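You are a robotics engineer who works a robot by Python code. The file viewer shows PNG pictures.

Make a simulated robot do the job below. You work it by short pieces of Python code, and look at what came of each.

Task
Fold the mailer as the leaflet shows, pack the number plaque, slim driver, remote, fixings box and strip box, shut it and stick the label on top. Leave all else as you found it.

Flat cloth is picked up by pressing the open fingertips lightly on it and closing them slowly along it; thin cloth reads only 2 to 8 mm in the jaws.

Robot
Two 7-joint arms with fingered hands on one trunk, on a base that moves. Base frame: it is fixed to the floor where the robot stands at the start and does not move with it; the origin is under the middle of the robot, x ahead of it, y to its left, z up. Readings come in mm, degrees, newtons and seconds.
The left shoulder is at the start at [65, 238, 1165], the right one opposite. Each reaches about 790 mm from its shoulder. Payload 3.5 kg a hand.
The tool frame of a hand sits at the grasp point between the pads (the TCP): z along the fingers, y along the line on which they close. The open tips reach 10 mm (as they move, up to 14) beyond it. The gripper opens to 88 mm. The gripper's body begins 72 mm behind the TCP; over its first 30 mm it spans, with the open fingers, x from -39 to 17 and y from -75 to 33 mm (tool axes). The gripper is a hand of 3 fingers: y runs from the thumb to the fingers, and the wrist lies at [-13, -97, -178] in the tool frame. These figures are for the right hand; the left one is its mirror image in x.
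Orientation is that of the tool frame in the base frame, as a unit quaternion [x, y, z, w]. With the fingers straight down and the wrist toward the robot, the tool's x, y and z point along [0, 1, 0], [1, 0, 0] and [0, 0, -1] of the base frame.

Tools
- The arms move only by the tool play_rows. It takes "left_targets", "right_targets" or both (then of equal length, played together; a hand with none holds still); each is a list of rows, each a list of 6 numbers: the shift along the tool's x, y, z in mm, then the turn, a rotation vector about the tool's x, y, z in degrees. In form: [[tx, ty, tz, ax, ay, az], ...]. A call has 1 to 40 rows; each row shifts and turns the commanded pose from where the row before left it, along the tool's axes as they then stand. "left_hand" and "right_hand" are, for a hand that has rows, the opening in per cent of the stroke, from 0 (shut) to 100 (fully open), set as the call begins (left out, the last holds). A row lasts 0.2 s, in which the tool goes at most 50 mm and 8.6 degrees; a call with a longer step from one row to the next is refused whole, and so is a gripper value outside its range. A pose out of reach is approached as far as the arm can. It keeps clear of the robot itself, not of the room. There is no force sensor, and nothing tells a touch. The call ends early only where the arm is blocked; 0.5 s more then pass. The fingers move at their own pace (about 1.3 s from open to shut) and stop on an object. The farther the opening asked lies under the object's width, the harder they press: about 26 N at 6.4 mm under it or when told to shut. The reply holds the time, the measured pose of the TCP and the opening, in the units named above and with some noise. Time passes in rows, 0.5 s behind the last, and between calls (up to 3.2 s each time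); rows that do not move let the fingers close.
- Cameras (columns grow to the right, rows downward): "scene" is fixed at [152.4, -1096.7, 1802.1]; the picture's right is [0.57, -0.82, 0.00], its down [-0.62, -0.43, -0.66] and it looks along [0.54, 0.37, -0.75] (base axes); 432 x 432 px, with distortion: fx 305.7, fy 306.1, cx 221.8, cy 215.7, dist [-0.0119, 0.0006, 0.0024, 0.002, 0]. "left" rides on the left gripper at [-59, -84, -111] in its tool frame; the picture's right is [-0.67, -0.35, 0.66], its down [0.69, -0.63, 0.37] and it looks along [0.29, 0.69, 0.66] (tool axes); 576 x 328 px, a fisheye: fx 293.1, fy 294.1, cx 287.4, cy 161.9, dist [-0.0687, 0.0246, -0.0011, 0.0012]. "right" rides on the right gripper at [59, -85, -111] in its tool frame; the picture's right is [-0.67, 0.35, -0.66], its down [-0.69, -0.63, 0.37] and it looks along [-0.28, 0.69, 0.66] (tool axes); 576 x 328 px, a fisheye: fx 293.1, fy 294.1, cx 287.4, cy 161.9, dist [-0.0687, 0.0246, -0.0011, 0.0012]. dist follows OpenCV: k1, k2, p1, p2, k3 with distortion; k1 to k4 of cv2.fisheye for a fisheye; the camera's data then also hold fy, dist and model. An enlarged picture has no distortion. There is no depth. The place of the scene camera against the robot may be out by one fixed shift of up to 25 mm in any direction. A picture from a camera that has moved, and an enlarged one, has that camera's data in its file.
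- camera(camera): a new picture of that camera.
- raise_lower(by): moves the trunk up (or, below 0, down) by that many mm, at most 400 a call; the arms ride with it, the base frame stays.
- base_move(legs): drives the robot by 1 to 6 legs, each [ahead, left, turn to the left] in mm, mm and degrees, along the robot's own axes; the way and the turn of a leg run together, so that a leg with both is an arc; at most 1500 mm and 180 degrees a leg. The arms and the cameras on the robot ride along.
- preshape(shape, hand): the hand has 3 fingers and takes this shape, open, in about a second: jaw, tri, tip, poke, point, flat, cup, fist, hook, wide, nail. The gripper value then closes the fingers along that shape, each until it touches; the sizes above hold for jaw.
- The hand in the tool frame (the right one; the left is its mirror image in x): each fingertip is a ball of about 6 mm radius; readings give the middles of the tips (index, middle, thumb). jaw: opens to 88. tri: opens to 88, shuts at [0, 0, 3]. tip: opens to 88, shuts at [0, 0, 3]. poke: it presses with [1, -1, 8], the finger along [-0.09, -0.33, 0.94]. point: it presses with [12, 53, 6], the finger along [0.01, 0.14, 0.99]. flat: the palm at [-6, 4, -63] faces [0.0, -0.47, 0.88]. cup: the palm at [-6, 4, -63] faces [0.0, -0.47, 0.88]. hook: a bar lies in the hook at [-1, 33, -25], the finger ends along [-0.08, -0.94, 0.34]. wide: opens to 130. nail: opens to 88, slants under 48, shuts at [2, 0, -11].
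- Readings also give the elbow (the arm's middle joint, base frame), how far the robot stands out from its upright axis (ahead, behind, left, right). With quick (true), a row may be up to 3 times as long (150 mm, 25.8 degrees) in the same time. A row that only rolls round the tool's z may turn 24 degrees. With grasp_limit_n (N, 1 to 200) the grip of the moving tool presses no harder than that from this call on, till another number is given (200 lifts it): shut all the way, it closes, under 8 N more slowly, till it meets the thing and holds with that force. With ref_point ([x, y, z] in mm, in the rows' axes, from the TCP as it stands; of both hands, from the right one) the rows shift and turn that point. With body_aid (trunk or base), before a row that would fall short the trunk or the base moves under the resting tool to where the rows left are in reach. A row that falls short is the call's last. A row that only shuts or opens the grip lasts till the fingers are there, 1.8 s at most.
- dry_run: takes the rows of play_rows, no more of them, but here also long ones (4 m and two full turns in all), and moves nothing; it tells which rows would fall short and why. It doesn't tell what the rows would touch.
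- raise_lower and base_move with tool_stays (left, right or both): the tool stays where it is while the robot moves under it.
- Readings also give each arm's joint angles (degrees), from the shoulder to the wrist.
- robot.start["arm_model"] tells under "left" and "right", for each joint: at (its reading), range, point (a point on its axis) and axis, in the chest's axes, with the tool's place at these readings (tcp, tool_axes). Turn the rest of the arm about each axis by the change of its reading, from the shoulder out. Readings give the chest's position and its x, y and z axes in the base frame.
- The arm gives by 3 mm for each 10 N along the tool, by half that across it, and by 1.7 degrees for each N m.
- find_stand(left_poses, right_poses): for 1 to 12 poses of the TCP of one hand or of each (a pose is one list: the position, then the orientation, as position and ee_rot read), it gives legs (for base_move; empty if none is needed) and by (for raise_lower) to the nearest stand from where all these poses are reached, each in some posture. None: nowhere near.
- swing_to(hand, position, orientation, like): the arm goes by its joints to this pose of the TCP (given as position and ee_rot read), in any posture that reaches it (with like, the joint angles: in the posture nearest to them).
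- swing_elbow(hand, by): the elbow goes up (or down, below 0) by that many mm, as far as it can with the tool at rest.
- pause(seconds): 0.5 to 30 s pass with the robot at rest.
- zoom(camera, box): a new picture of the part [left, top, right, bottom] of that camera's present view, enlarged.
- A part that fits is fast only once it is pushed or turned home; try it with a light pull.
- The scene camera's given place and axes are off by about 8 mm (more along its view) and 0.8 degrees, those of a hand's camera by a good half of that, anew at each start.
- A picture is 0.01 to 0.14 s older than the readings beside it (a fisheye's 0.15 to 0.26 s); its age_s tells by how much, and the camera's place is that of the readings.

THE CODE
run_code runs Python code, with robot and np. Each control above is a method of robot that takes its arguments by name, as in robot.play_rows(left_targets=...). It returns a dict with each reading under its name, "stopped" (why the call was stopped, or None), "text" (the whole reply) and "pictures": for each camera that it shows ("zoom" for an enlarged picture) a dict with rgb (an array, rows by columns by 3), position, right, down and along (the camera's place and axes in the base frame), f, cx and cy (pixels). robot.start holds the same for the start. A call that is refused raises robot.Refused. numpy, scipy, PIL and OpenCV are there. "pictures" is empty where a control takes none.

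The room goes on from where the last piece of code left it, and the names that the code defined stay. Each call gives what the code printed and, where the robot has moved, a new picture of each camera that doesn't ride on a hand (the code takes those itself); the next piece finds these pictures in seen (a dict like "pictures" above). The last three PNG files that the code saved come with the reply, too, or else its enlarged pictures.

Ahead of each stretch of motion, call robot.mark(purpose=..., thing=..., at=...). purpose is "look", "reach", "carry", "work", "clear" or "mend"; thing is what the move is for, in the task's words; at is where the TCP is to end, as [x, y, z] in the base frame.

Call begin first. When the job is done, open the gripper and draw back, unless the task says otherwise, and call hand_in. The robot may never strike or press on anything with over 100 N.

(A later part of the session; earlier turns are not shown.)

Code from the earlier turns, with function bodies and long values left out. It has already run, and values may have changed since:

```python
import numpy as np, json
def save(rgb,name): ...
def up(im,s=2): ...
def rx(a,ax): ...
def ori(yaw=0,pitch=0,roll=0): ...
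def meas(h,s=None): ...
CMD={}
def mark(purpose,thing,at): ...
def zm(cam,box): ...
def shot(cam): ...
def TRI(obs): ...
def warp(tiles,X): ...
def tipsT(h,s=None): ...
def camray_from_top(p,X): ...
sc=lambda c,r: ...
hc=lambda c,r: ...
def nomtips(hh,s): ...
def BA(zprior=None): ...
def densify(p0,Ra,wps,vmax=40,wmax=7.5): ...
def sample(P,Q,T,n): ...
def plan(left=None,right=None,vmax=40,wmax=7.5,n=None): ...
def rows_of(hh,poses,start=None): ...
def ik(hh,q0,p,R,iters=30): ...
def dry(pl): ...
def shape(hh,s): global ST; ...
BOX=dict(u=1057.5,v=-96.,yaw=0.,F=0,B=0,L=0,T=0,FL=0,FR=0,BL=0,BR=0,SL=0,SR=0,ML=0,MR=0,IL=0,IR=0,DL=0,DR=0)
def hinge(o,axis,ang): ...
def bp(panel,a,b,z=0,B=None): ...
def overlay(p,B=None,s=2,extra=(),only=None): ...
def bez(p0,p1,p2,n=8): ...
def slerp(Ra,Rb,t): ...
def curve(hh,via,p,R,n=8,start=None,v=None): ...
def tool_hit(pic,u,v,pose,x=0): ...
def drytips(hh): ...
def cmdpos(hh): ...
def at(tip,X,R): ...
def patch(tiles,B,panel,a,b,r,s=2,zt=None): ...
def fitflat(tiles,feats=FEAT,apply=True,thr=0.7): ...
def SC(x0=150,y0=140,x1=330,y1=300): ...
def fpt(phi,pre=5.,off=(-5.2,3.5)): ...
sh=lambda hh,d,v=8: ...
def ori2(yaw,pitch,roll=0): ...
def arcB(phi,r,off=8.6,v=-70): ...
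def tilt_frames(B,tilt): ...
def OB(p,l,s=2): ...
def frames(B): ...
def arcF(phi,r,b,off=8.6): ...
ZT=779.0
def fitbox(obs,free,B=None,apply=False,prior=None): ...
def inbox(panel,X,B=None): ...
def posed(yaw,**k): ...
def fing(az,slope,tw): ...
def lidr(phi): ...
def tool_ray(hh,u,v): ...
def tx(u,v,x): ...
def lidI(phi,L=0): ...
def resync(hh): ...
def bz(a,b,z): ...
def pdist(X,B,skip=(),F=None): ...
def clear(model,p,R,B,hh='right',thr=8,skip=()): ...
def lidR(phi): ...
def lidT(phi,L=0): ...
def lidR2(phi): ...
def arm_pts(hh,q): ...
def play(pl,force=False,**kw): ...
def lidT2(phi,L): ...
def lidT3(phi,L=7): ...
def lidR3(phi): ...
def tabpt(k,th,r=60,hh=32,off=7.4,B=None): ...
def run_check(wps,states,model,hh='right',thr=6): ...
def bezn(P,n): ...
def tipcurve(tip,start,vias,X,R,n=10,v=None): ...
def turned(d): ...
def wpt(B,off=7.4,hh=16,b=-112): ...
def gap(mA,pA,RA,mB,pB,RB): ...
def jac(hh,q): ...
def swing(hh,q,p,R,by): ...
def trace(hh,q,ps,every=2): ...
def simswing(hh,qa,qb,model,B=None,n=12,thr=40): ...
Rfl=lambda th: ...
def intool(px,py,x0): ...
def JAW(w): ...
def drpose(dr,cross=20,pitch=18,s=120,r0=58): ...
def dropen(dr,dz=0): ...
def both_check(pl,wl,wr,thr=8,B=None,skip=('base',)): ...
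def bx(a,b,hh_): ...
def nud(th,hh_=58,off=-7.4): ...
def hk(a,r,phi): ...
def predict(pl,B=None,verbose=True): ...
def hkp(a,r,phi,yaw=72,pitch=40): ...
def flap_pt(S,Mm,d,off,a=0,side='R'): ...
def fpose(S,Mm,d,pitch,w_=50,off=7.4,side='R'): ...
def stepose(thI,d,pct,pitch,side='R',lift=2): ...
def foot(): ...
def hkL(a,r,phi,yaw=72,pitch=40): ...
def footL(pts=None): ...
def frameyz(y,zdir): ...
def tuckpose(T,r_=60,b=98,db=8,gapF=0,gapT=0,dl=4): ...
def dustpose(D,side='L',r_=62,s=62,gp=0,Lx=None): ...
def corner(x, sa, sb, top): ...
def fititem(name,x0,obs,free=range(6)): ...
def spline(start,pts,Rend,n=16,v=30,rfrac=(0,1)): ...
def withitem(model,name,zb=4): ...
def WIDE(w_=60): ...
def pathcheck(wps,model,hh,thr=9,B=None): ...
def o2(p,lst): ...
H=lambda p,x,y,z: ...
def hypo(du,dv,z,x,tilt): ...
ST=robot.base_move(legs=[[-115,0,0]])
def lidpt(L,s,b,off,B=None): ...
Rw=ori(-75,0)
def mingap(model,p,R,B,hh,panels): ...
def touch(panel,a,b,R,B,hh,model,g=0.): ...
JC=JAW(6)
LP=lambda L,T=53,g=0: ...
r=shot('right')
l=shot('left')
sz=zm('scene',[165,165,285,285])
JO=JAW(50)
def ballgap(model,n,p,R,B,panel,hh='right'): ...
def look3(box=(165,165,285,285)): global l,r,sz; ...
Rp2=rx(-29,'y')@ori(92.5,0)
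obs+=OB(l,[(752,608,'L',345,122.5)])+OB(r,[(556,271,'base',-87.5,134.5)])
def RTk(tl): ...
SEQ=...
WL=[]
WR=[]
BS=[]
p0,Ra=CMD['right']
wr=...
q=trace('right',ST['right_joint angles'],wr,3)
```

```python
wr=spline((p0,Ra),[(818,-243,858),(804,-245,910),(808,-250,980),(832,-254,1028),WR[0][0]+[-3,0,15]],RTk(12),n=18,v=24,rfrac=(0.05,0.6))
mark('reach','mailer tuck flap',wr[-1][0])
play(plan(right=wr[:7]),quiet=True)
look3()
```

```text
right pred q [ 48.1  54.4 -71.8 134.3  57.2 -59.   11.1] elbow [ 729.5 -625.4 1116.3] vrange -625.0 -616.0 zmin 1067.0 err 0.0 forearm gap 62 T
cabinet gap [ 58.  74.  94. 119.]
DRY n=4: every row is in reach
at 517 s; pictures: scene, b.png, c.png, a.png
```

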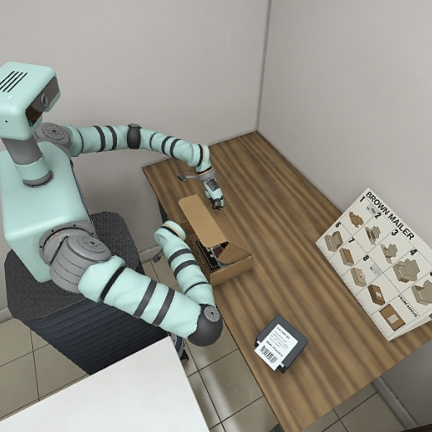

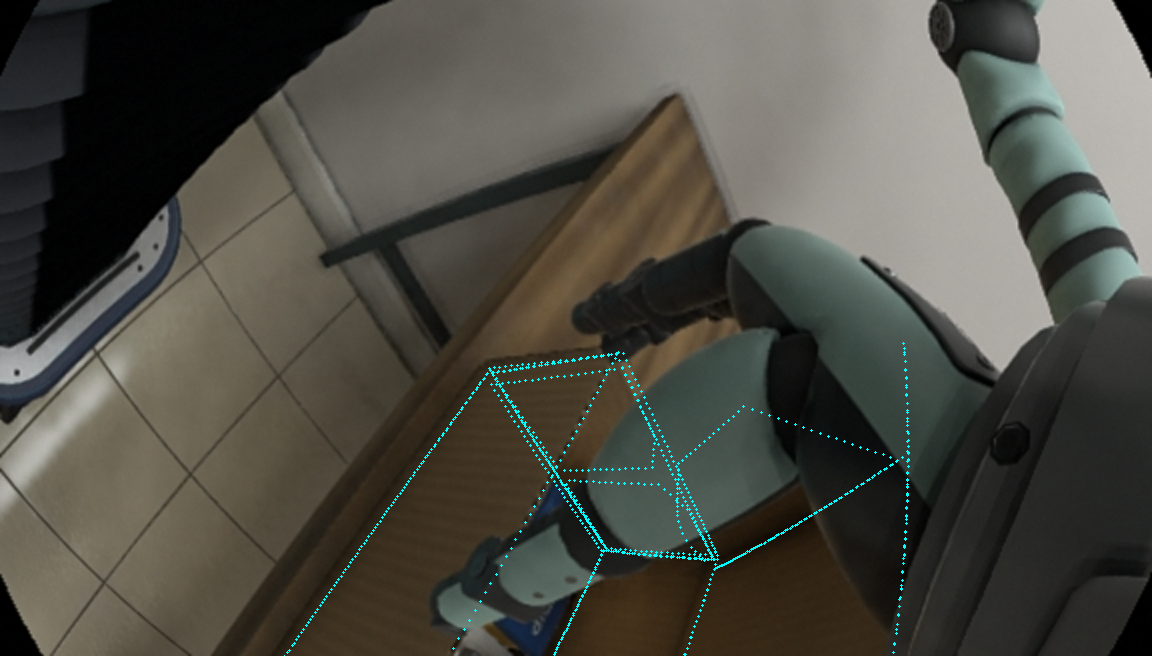

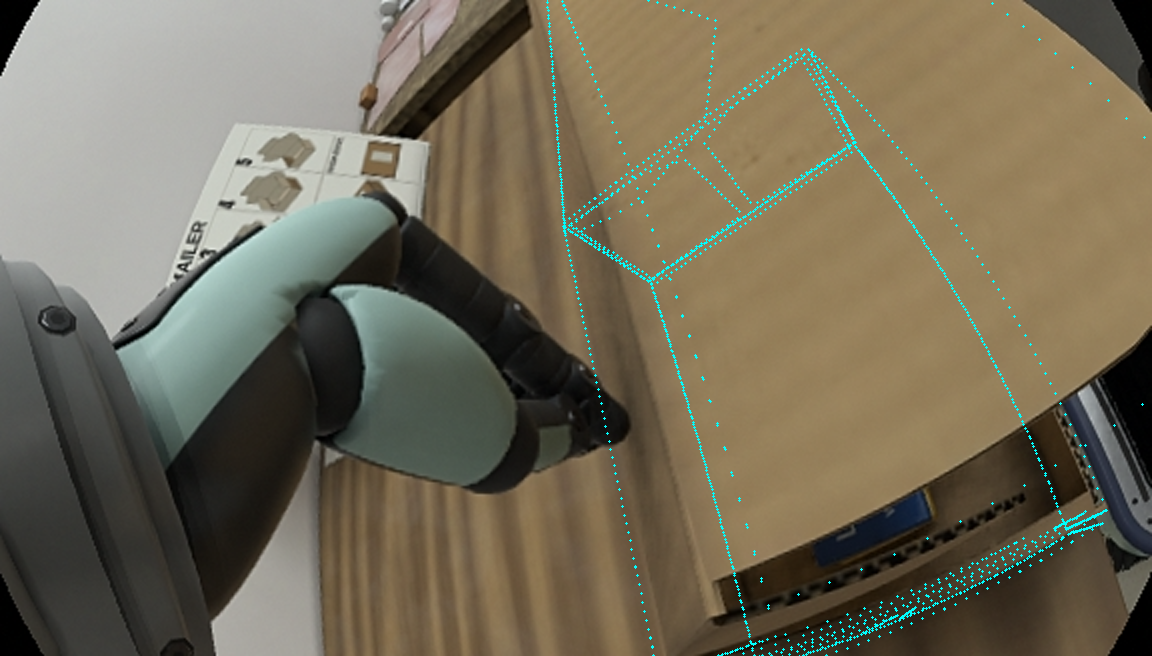

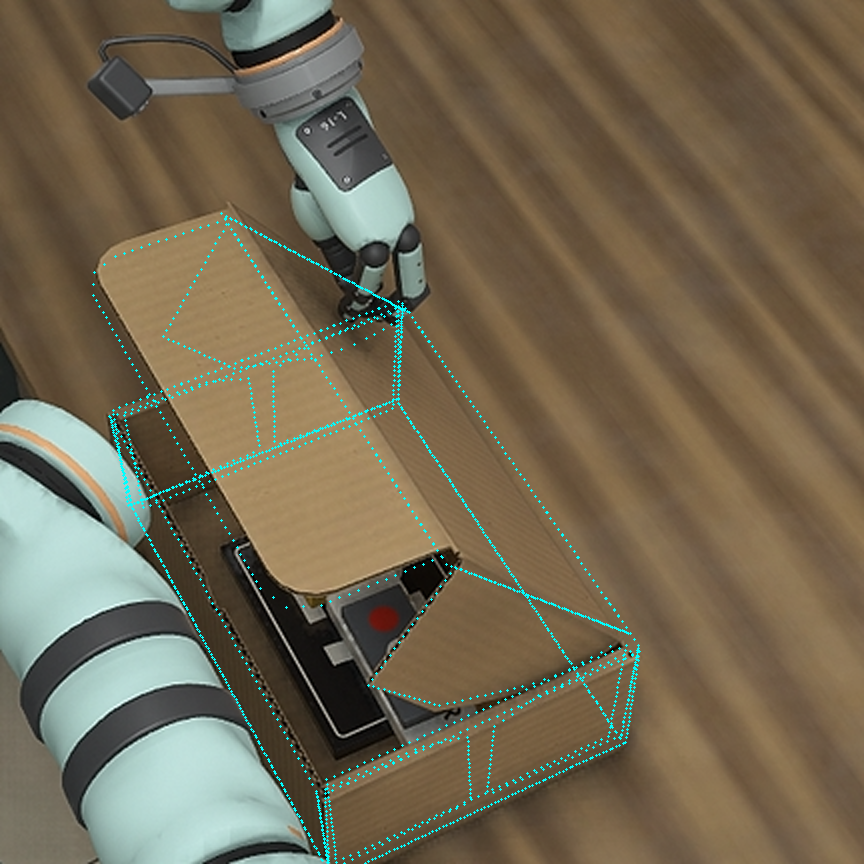

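```python
w=[(x[0]+[0,0,6*i/10.],)+x[1:] for i,x in enumerate(wr[7:])]
play(plan(right=w),quiet=True)
mark('work','mailer tuck flap',WR[5][0])
play(plan(left=[(x[0],x[1],9,k) for x,k in zip(WL[:6],(2,2,2,2,2,2))],right=[(x[0],x[1],12,k) for x,k in zip(WR[:6],(2,2,2,2,2,2))]))
BOX.update(BS[5]);look3()
```

```text
right pred q [ 68.6  61.8 -65.3 128.2  96.6 -59.6   0.7] elbow [ 764.8 -628.1 1216. ] vrange -633.0 -627.0 zmin 1135.0 err 0.0 forearm gap 100 T
DRY n=7: every row is in reach
left pred q [ 59.7  31.3 -57.6  93.5  89.5 -69.8   8.5] elbow [ 796.9  140.3 1107.4] vrange 132.0 140.0 zmin 1107.0 err 0.0 forearm gap 98 L
right pred q [ 51.6  54.9 -68.9 124.   65.7 -52.7  -2.2] elbow [ 741.9 -623.8 1130.5] vrange -628.0 -624.0 zmin 1131.0 err 0.001 forearm gap 65 T
DRY n=12: every row is in reach
left [ 951.  -203.8  947.3] [-74.9   0.   -0.1] w 0.0 jaw  err(meas-cmd) [0.3 2.6 1.3] [-0.   0.1  0.1] 
    elbow [ 793.3  142.8 1109.8] q [59.6, 31.8, -57.5, 94.0, 89.7, -69.8, 8.7]
right [ 871.5 -253.8  920.2] [ 92.4  -1.2 -21.1] w 86.3 wide  err(meas-cmd) [-0.6  1.8  1.1] [-0.2 -0.1  0.1] 
    elbow [ 738.9 -623.1 1127.5] q [51.0, 54.3, -68.1, 124.3, 65.9, -54.0, -2.0]
t 521.9 base [ 495.  -190.2] 0.0 chest [ 484.  -188.6 1233.2] [-307.0, 147.0] [496.0, 263.0, 396.0, 499.0]
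at 522 s; pictures: scene, b.png, c.png, a.png
```

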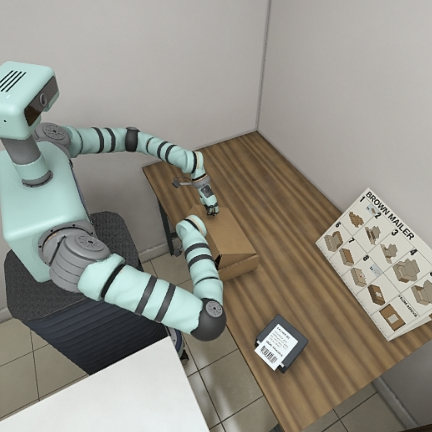

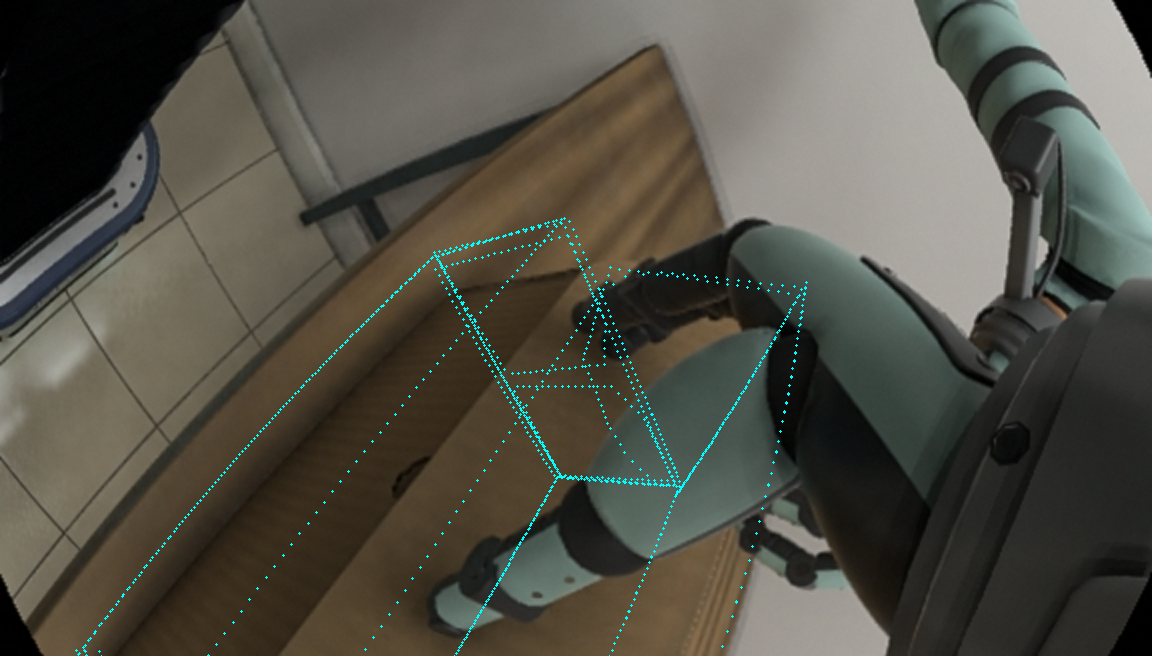

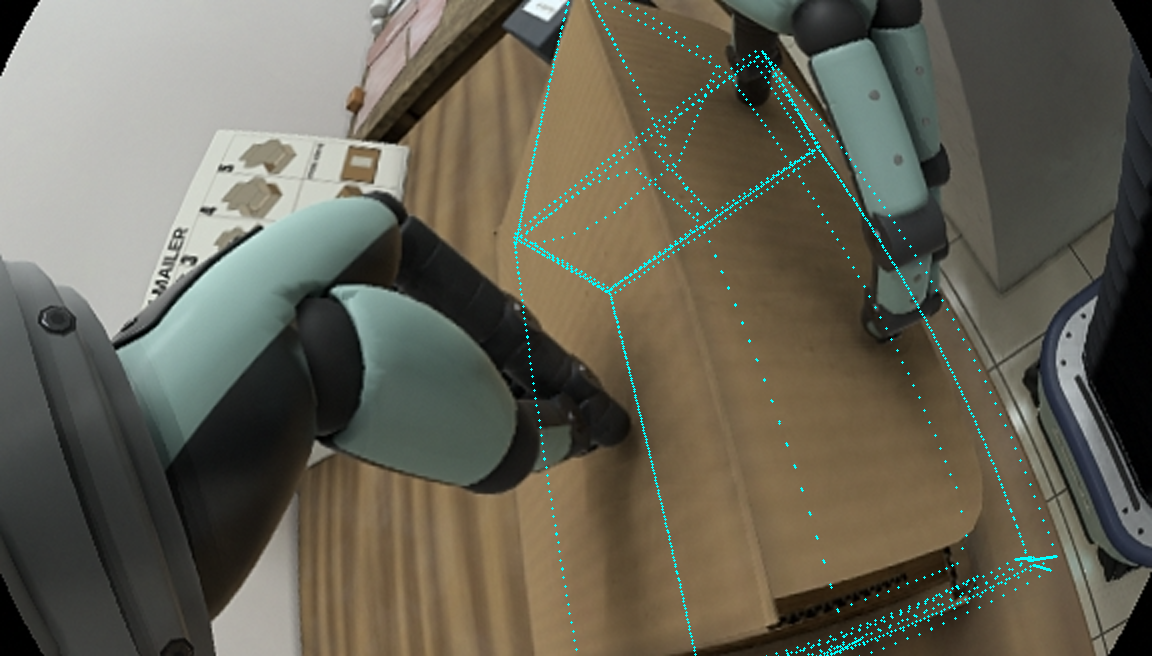

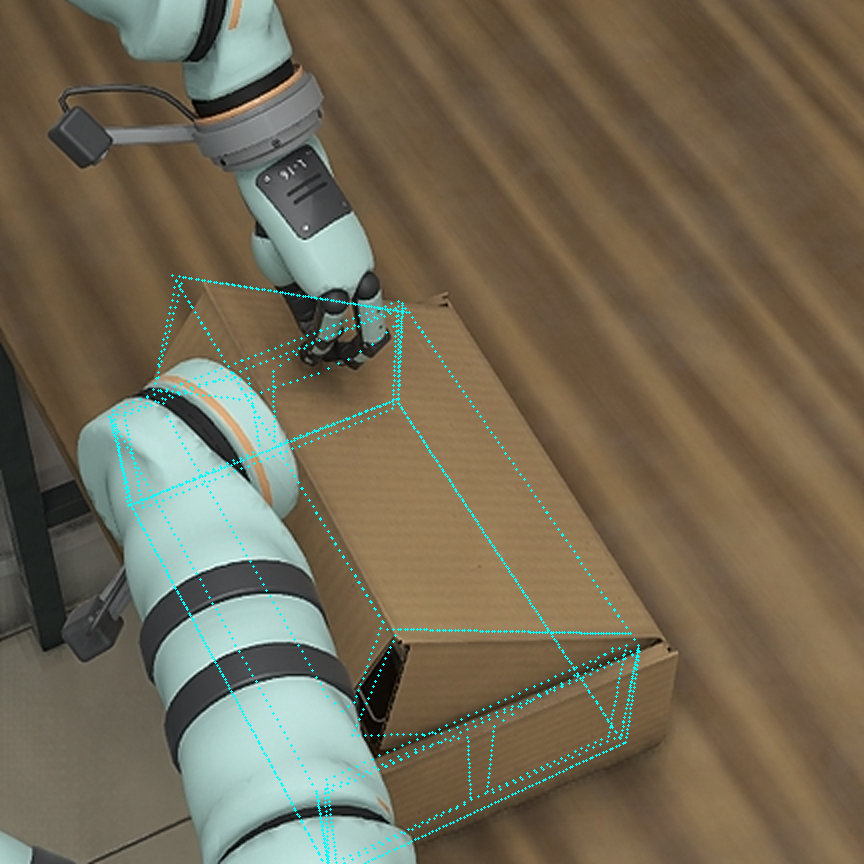

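```python
obs=OB(sz,[(406,642,'L',345,-122.5),(203,285,'L',345,122.5),(662,637,'L',175,-122.5),(452,303,'L',175,122.5),(666,742,'base',86.5,-134),(381,752,'DR',310.5,-201)])
obs+=OB(l,[(778,625,'L',345,122.5),(977,527,'T',419,112),(957,596,'F',-174.5,130.5)])+OB(r,[(462,292,'base',-87.5,134.5)])
BOX.update(u=972,L=62,T=80)
fitbox(obs,['u','v','yaw','L','T','B'],apply=True,prior={'B':(87,1)})
print('left',inbox('L',meas('left')[0])-[175,0,0],mingap(JC,*meas('left'),BOX,'left',('L','T')))
for n in('I','M','T'):
    p,R_=meas('right');X=p+R_@np.array(JO[n][0]);print(n,inbox('T',X)-[345,0,0])
print('tip',inbox('base',bp('T',425,0,0)))
print(ST['left_fingertips'],ST['right_fingertips'])
save(overlay(r),'b.png');save(overlay(l),'c.png');save(overlay(sz),'a.png')
```

```text
{'u': 972.5, 'v': -267.5, 'yaw': -2.7, 'L': 57.8, 'T': 91.8, 'B': 91.7} res [1.8 0.7 1.9 2.6 1.4 2.4 2.  1.5 5.4 4.4]
left [133.   62.7 -12.5] (np.float64(1.45519144256441), 'T', 'L')
I [ 58.   58.4 -21.9]
M [ 47.7  59.7 -12.5]
T [ 47.7 -41.2 -12.4]
tip [-101.1    0.   104.7]
[[-2.8, -4.0, 1.3], [11.0, 5.3, 4.1], [4.9, 2.4, -0.1]] [[5.5, 48.0, 2.8], [-9.2, 49.3, 3.3], [-0.3, -50.4, 1.1]]
at 522 s; pictures: b.png, c.png, a.png
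```

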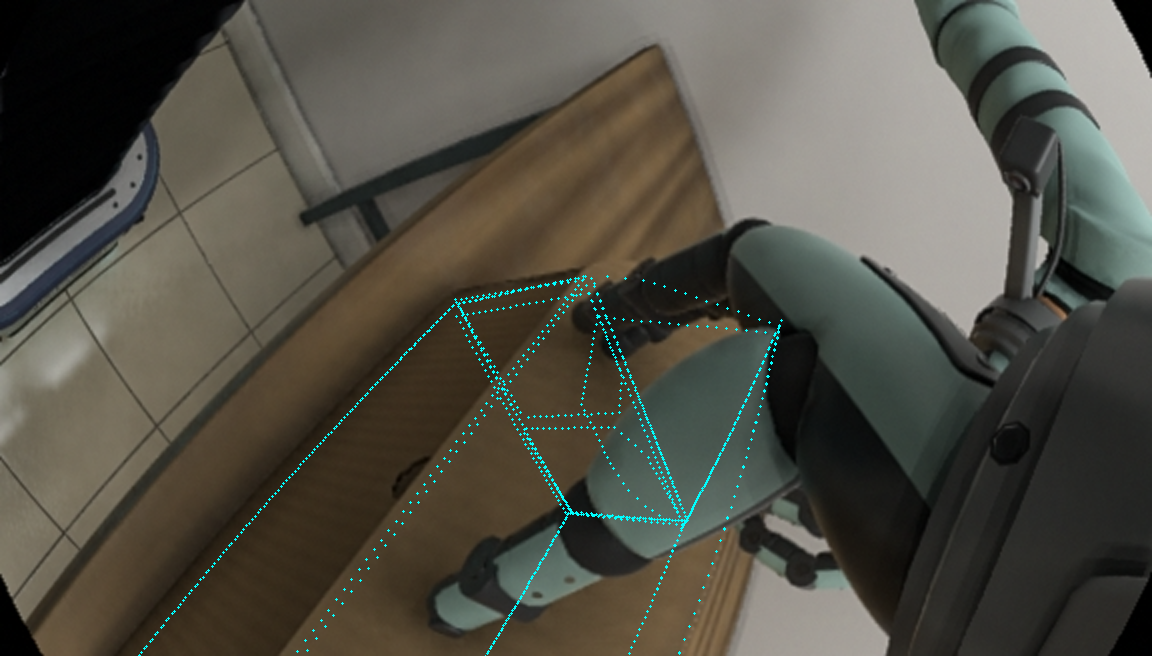

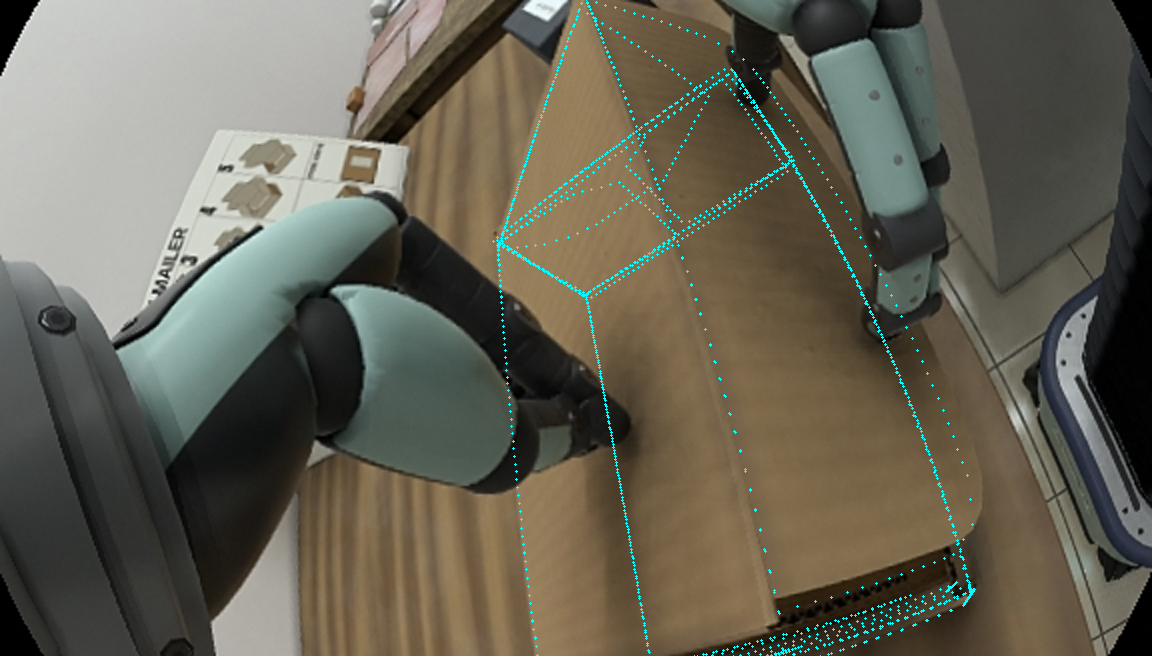

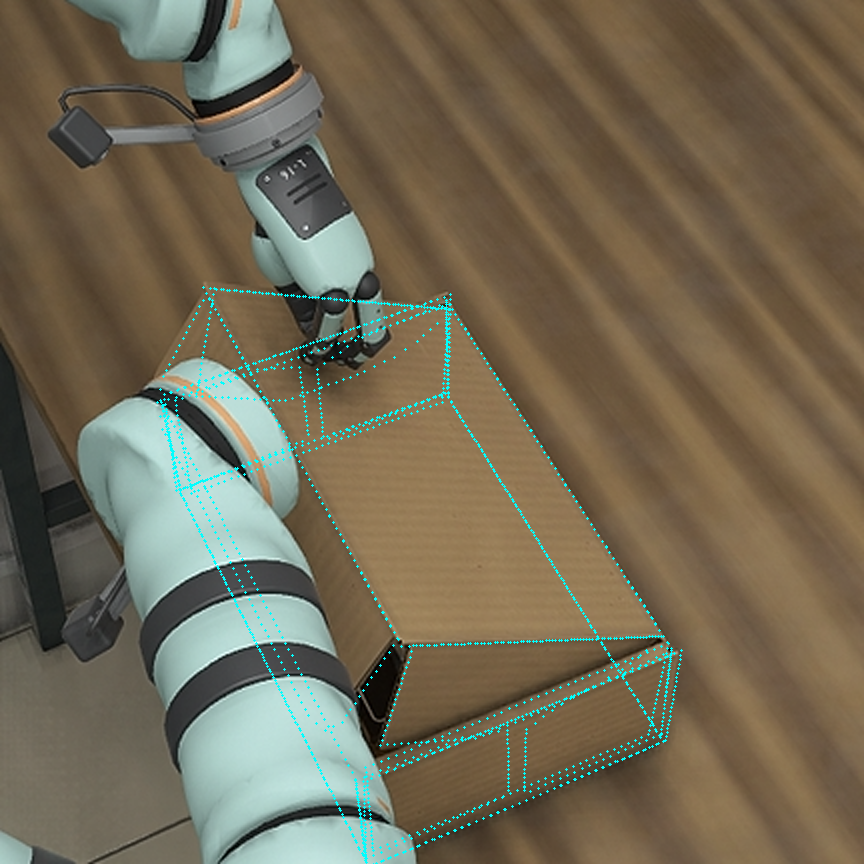

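```python
BOX['T']=88
def ballpos(panel,a,b,off,B): return bp(panel,a,b,-off,B)
def inc(seq,B0,dt0,s0,bl=62,br=60):
    l0=ballpos('L',175+s0,bl,9,B0);r0=ballpos('T',345+dt0,br,9,B0);WL=[];WR=[];BS=[]
    for L,T,dt,s_ in seq:
        B=dict(B0,L=L,T=T);BS.append(B)
        WL.append((CMD['left'][0]+ballpos('L',175+s_,bl,9,B)-l0,CMD['left'][1],9,2));WR.append((CMD['right'][0]+ballpos('T',345+dt,br,9,B)-r0,CMD['right'][1],9,2))
        print(L,T,WL[-1][0],WR[-1][0],'tip',inbox('base',bp('T',425,0,0,B)).round())
    return WL,WR,BS
WL,WR,BS=inc([(56,96,46,135),(54,104,44,137),(53,112,42.5,138)],BOX,48,133)
mark('work','mailer tuck flap',WR[-1][0])
play(plan(left=WL,right=WR))
BOX.update(BS[-1]);look3()
```

```text
56 96 [ 951.4 -206.4  950.4] [ 879.7 -256.   921.9] tip [-95.  -0. 108.]
54 104 [ 952.6 -206.4  955.3] [ 887.7 -256.3  925.9] tip [-84.   0. 109.]
53 112 [ 953.2 -206.5  957.8] [ 894.6 -256.6  927.2] tip [-73.   0. 109.]
left pred q [ 61.   31.4 -57.2  92.9  91.2 -70.6   8.6] elbow [ 798.1  139.2 1115.3] vrange 139.0 139.0 zmin 1110.0 err 0.0 forearm gap 139 L
right pred q [ 53.9  54.4 -68.1 119.5  71.5 -51.5  -7.3] elbow [ 747.4 -619.  1139.2] vrange -622.0 -619.0 zmin 1131.0 err 0.0 forearm gap 124 L
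DRY n=6: every row is in reach
left [ 954.4 -205.8  958.5] [-74.9   0.   -0.2] w 0.0 jaw  err(meas-cmd) [1.2 0.7 0.7] [-0.1  0.2  0.1] 
    elbow [ 800.6  144.1 1118.2] q [60.9, 32.1, -57.2, 94.3, 91.0, -70.7, 9.6]
right [ 895.3 -256.4  927.7] [ 92.2  -1.4 -21. ] w 81.8 wide  err(meas-cmd) [0.7 0.2 0.5] [-0.3 -0.  -0. ] 
    elbow [ 749.8 -619.1 1137.6] q [54.0, 54.2, -68.0, 120.6, 70.5, -52.7, -5.4]
t 523.5 base [ 495.  -190.2] 0.0 chest [ 484.5 -188.7 1233.2] [-307.0, 147.0] [498.0, 263.0, 395.0, 495.0]
at 523 s; pictures: scene, b.png, c.png, a.png
```

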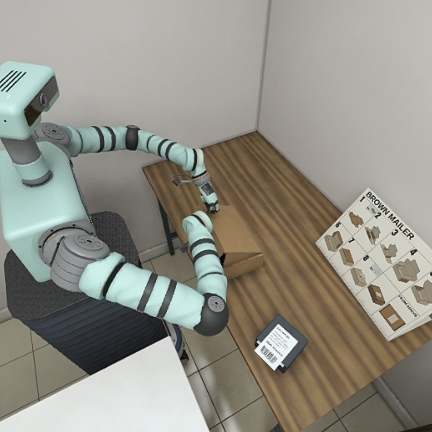

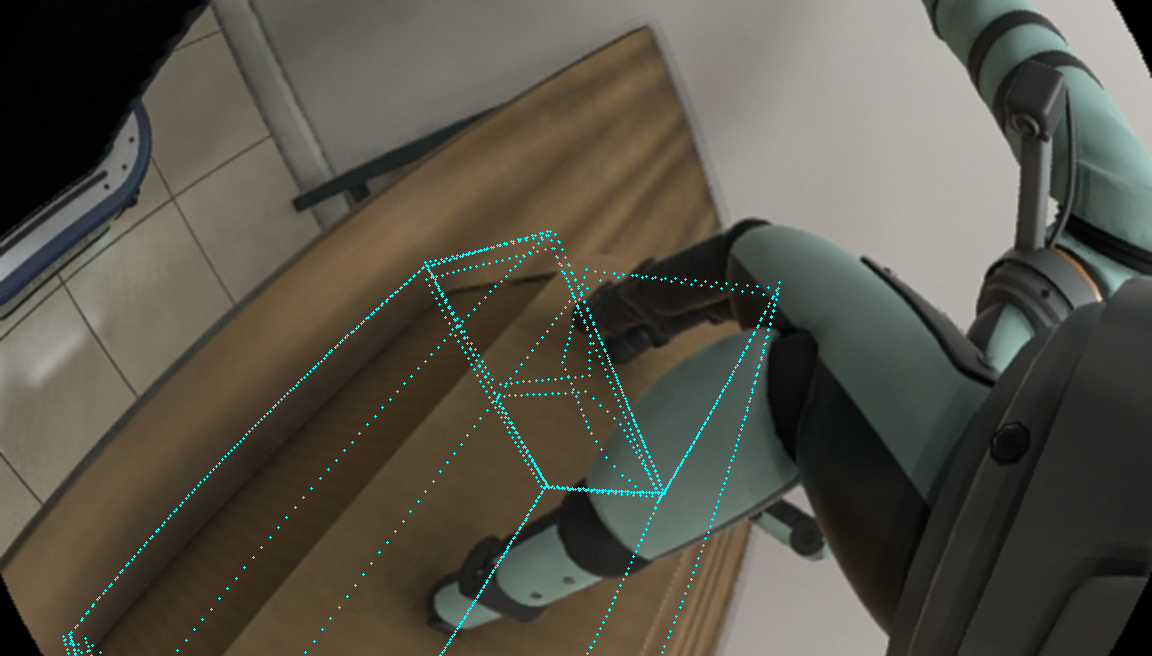

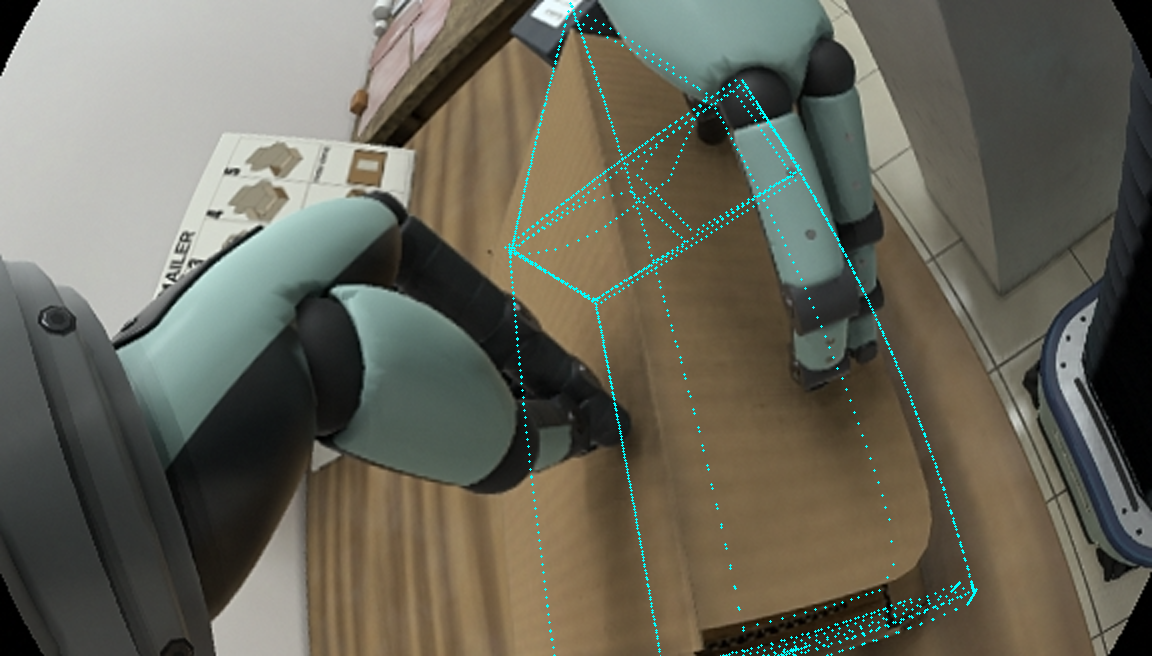

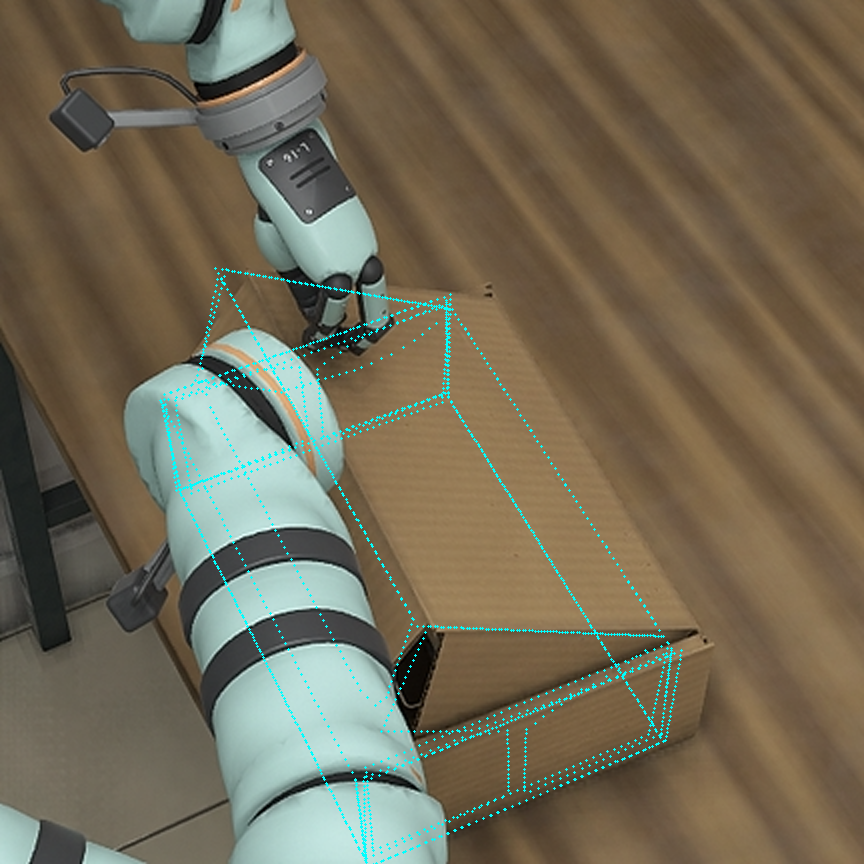

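```python
obs=OB(sz,[(441,630,'L',345,-122.5),(244,277,'L',345,122.5),(697,630,'L',175,-122.5),(494,298,'L',175,122.5),(697,735,'base',86.5,-134),(418,738,'DR',310.5,-201)])
obs+=OB(l,[(700,648,'L',345,122.5),(572,34,'L',345,-122.5),(921,558,'T',419,112),(930,515,'T',425,98),(893,626,'F',-174.5,130.5)])+OB(r,[(452,291,'base',-87.5,134.5)])
BOX.update(u=995,L=60,T=88)
fitbox(obs,['u','v','yaw','L','T','B'],apply=True,prior={'B':(88,1)})
print('left',[(inbox('L',x)-[175,0,0]).round(1) for x in tipsT('left')])
print('right',[(inbox('T',x)-[345,0,0]).round(1) for x in tipsT('right')])
print('tip',inbox('base',bp('T',425,0,0)))
print(ST['left_fingertips'],ST['right_fingertips'])
save(overlay(r),'b.png');save(overlay(l),'c.png');save(overlay(sz),'a.png')
```

```text
{'u': 993.1, 'v': -270.2, 'yaw': -4.1, 'L': 59.4, 'T': 86.3, 'B': 91.0} res [2.4 1.5 2.5 0.5 0.9 1.7 2.6 0.1 1.1 3.1 6.1 4.9]
left [array([158.4,  64.3, -11.4]), array([143. ,  60.1, -16.9]), array([151. ,  60.8, -17.3])]
right [array([ 50.7,  53.9, -20.7]), array([ 38.5,  56.1, -11.2]), array([ 37.7, -44. , -11.9])]
tip [-106.7   -0.   105.6]
[[-2.8, -4.0, 1.3], [11.0, 5.3, 4.1], [4.9, 2.4, -0.1]] [[5.5, 48.0, 2.8], [-10.1, 48.4, 3.4], [0.8, -51.0, 0.7]]
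at 523 s; pictures: b.png, c.png, a.png
```

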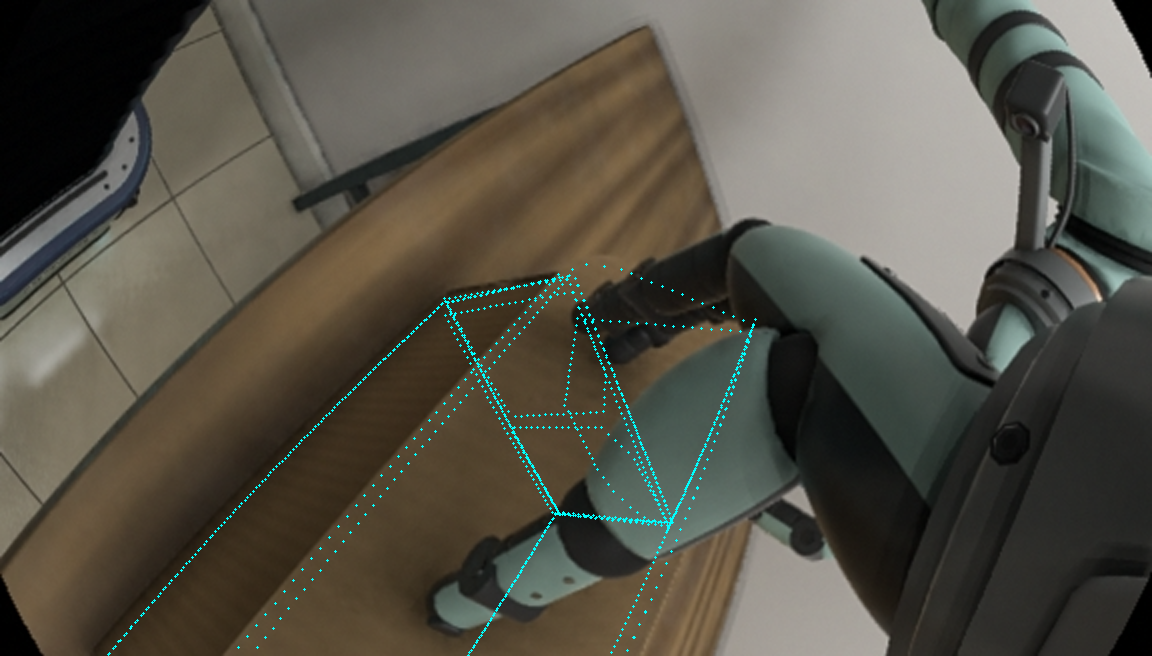

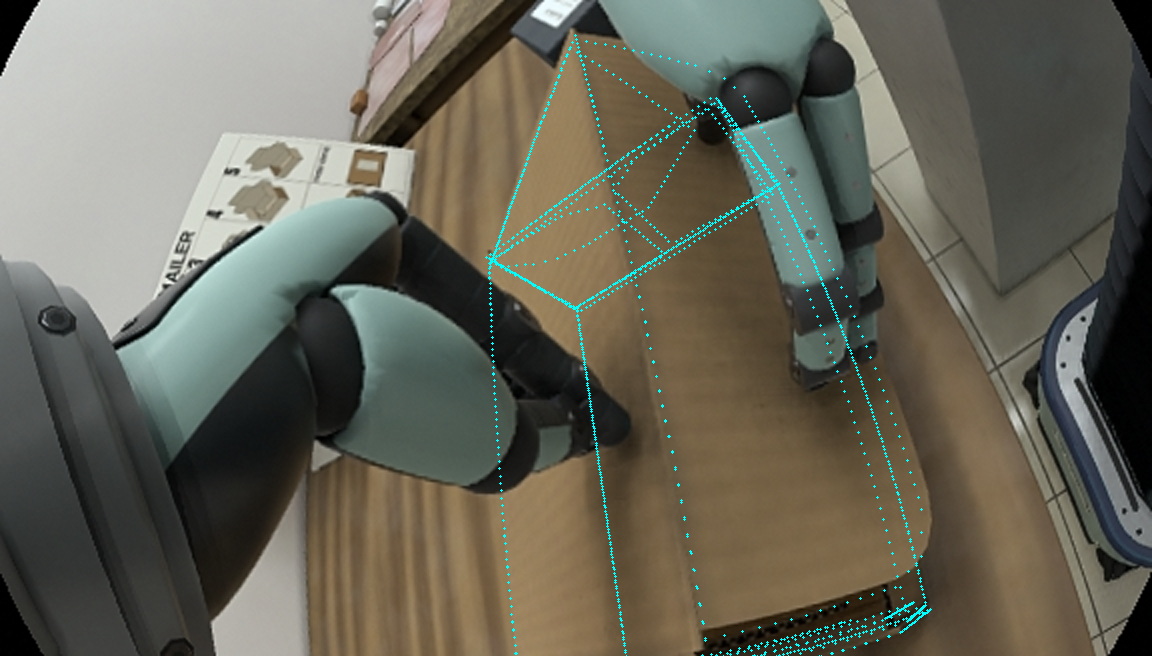

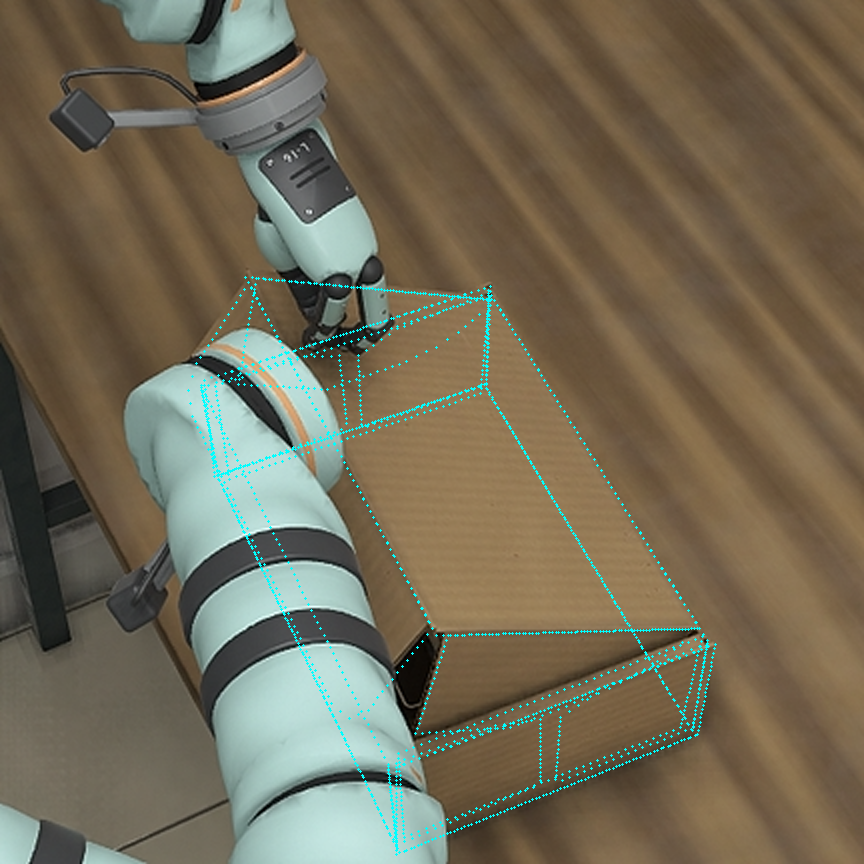

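```python
zd=zm('scene',[245,305,317,377]);save(up(zd['rgb'],2),'a.png')
zdl=zm('left',[240,0,310,70]);save(zdl['rgb'],'c.png')
zf=zm('scene',[355,285,432,362]);save(up(zf['rgb'],2),'b.png')
```

```text
at 523 s; pictures: a.png, c.png, b.png
```

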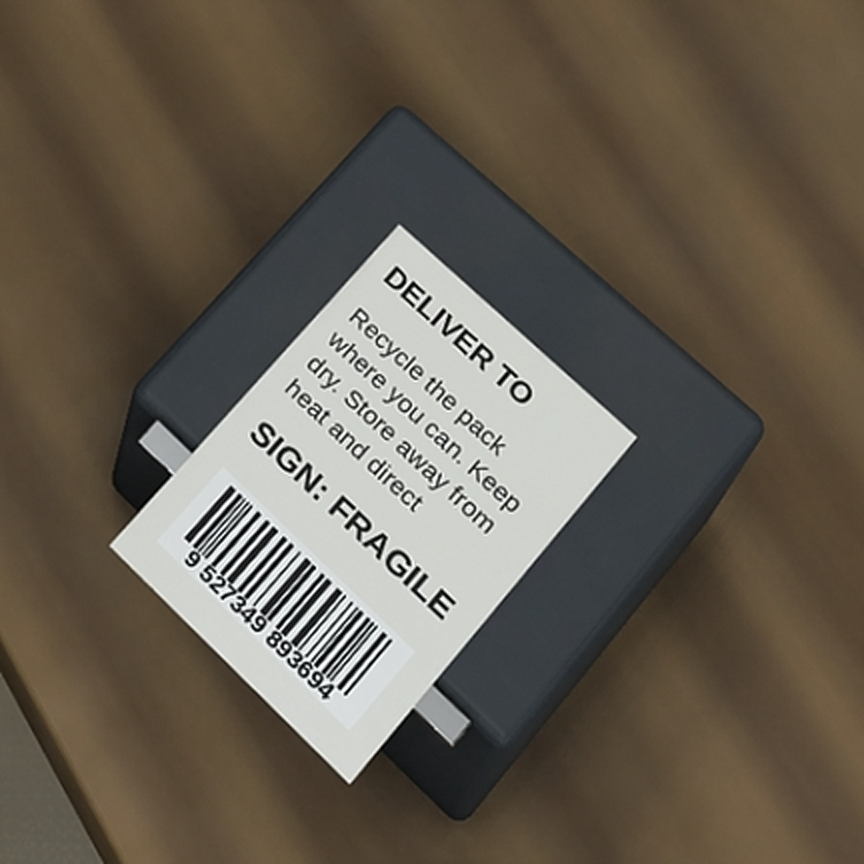

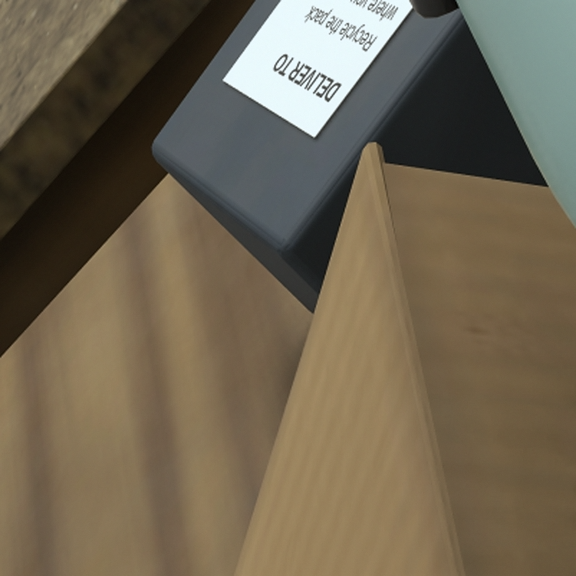

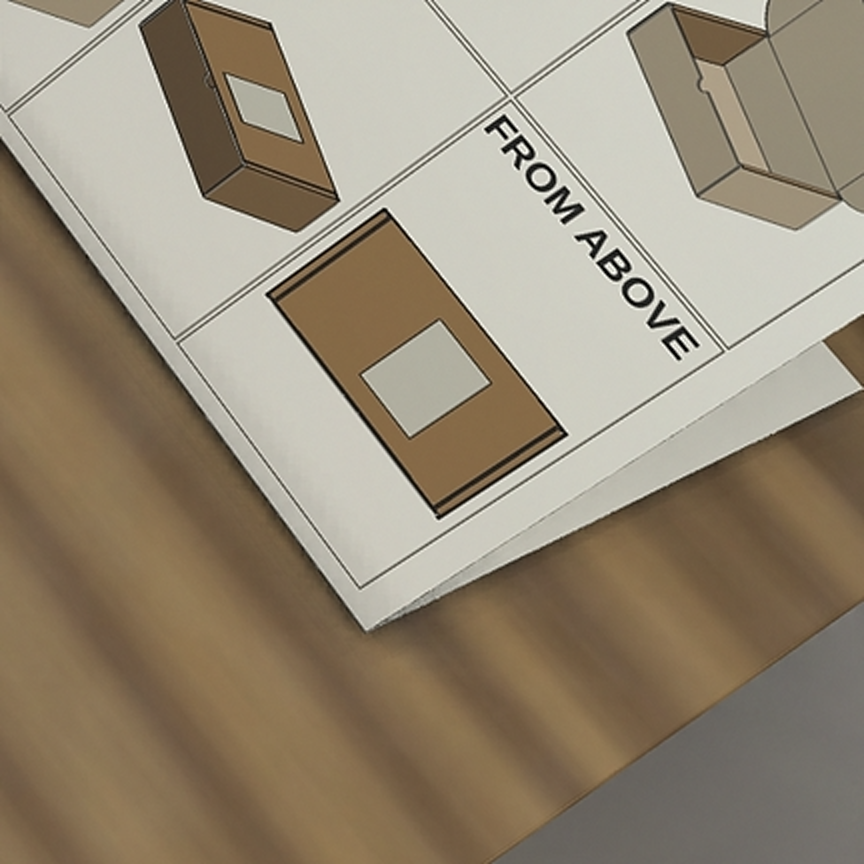

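```python
h2=lambda x,y:((x+.5)/2-.5,(y+.5)/2-.5)
for a_,b_ in(((399,225),(316,137)),((637,437),(222,79)),((399,102),(285,251)),((766,427),(150,150))):
    print(TRI([(zd,*h2(*a_)),(zdl,*b_)]))
```

```text
(array([ 974.5, -640.2,  855. ]), [0.6, 0.6])
(array([ 996.7, -713. ,  855.4]), [0.6, 0.6])
(array([ 994. , -612.1,  852.7]), [1.0, 1.0])
(array([1028.5, -725.7,  852.4]), [0.3, 0.3])
at 523 s; pictures: none, as the robot has not moved
```

```python
for n,(x,y) in dict(FL=(109,546),FR=(350,785),BL=(399,225),BR=(637,437)).items(): print('label',n,H(zd,x,y,855.2))
for n,(x,y) in dict(FL=(132,397),FR=(503,752)).items(): print('disp',n,H(zd,x,y,853))
print('disp bottom',H(zd,458,824,ZT),H(zd,110,480,ZT))
print('bar',H(zd,139,438,850),H(zd,452,740,850),H(zd,470,720,850))
```

```text
label FL [ 865.7 -673.1  855.2]
label FR [ 887.8 -746.2  855.2]
label BL [ 975.1 -640.1  855.2]
label BR [ 997.4 -712.9  855.2]
disp FL [ 890.4 -644.5  853. ]
disp FR [ 924.9 -756.9  853. ]
disp bottom [ 926.3 -756.2  779. ] [ 892.4 -642.4  779. ]
bar [ 887.4 -653.2  850. ] [ 916.5 -748.6  850. ] [ 922.9 -747.   850. ]
at 523 s; pictures: none, as the robot has not moved
```

```python
JCL=dict(JC);JCL.update({'I':([2.8,-4,1.3],6),'M':([-11,5.3,4.1],6),'T':([-4.9,2.4,0],7)})
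def backpose(R,B,b,depth,g):
    p=bp('base',130,b,88.5-depth,B);d=rx(B['yaw'],'z')@[1,0,0]
    for _ in range(20):
        m=mingap(JCL,p,R,B,'left',('B','L','SL','ML'));p=p-d*(m[0]-g-2)*0.8
    return p,m[1:]
for yw,ln,dp in((-45,0,14),(-45,8,14),(-60,8,14),(-35,0,14),(-50,10,10)):
    R_=rx(ln,'y').T@ori(yw,0) if False else rx(-ln,'y')@ori(yw,0)
    p,m=backpose(R_,BOX,58,dp,14)
    print(yw,ln,p,m,backpose(R_,BOX,58,dp,0))
    pl=plan(left=[(CMD['left'][0]+[20,0,8],Rw),(p+[0,0,40],R_),(p,R_)]);predict(pl);dry(pl)
```

```text
-45 0 [1117.8 -220.9  855. ] ('Td', 'B') (array([1103.9, -219.9,  855. ]), ('Td', 'B'))
left pred q [ 75.2  -4.  -54.4   7.3  94.3 -43.3 -22.6] elbow [ 802.4  -58.3 1140.2] vrange -58.0 124.0 zmin 1116.0 err 0.032 forearm gap 74 L
DRY n=6: every row is in reach
-45 8 [1126.5 -221.5  855. ] ('cam', 'L') (array([1105.5, -220. ,  855. ]), ('Td', 'B'))
left pred q [ 67.5   3.6 -54.   28.8  71.5 -38.2  -6.3] elbow [ 803.6  -10.1 1109.1] vrange -10.0 125.0 zmin 1109.0 err 0.001 forearm gap 59 L
DRY n=6: every row is in reach
-60 8 [1119.3 -221.   855. ] ('Tp', 'L') (array([1102.7, -219.8,  855. ]), ('Td', 'B'))
left pred q [ 72.6  -1.9 -46.9  11.1  95.6 -43.6 -45.6] elbow [ 804.9  -43.2 1132.4] vrange -43.0 124.0 zmin 1112.0 err 0.001 forearm gap 72 DL
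DRY n=6: every row is in reach
-35 0 [1119.3 -221.   855. ] ('Td', 'B') (array([1105.3, -220. ,  855. ]), ('Td', 'B'))
left pred q [ 70.8   0.9 -55.5  23.1  72.7 -43.9   8. ] elbow [ 805.2  -28.3 1122.3] vrange -28.0 125.0 zmin 1116.0 err 0.001 forearm gap 67 L
DRY n=7: every row is in reach
-50 10 [1128.4 -221.6  859. ] ('cam', 'L') (array([1104.9, -219.9,  859. ]), ('Td', 'B'))
left pred q [ 67.4   3.8 -52.5  28.5  75.5 -38.1 -16. ] elbow [ 804.3   -8.5 1109.7] vrange -9.0 124.0 zmin 1110.0 err 0.001 forearm gap 63 L
DRY n=6: every row is in reach
at 523 s; pictures: scene
```

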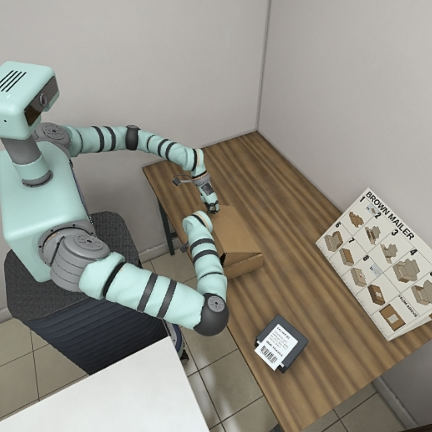

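```python
Rk=rx(-3,'y')@ori(-35,0)
pk,m=backpose(Rk,BOX,58,14,14);print(pk,m)
p0,Ra=CMD['left']
wl=spline((p0,Ra),[p0+[14,0,9],(1040,-212,945),(1105,-219,905),(1121,-221,888)],Rk,n=14,v=30,rfrac=(0.15,0.9))
print(pathcheck(wl,JCL,'left',9))
pl=plan(left=wl);both_check(pl,6,50)
mark('reach','mailer',pk)
play(pl)
look3((175,165,295,285))
```

```text
[1121.3 -221.1  855. ] ('Tp', 'L')
0
left pred q [ 69.    8.4 -57.5  40.8  65.1 -49.3  22.7] elbow [ 812.5   11.4 1119.4] vrange 11.0 128.0 zmin 1116.0 err 0.0 forearm gap 86 L
DRY n=7: every row is in reach
left [1120.3 -222.1  889.8] [-35.1   2.5   1.7] w 0.0 jaw  err(meas-cmd) [-0.7 -1.1  1.8] [-0.  -0.1 -0. ] 
    elbow [ 814.6   21.8 1119.8] q [68.3, 9.9, -57.3, 44.4, 64.1, -51.0, 25.1]
right [ 895.4 -256.6  928.2] [ 92.1  -1.3 -21.1] w 77.9 wide  err(meas-cmd) [0.8 0.1 1. ] [-0.2 -0.1 -0.1] 
    elbow [ 749.8 -619.1 1137.6] q [54.0, 54.2, -68.0, 120.8, 70.3, -53.0, -5.0]
t 525.4 base [ 495.  -190.2] 0.0 chest [ 485.8 -187.7 1232.9] [-307.0, 147.0] [666.0, 263.0, 302.0, 496.0]
at 525 s; pictures: scene, b.png, c.png, a.png
```

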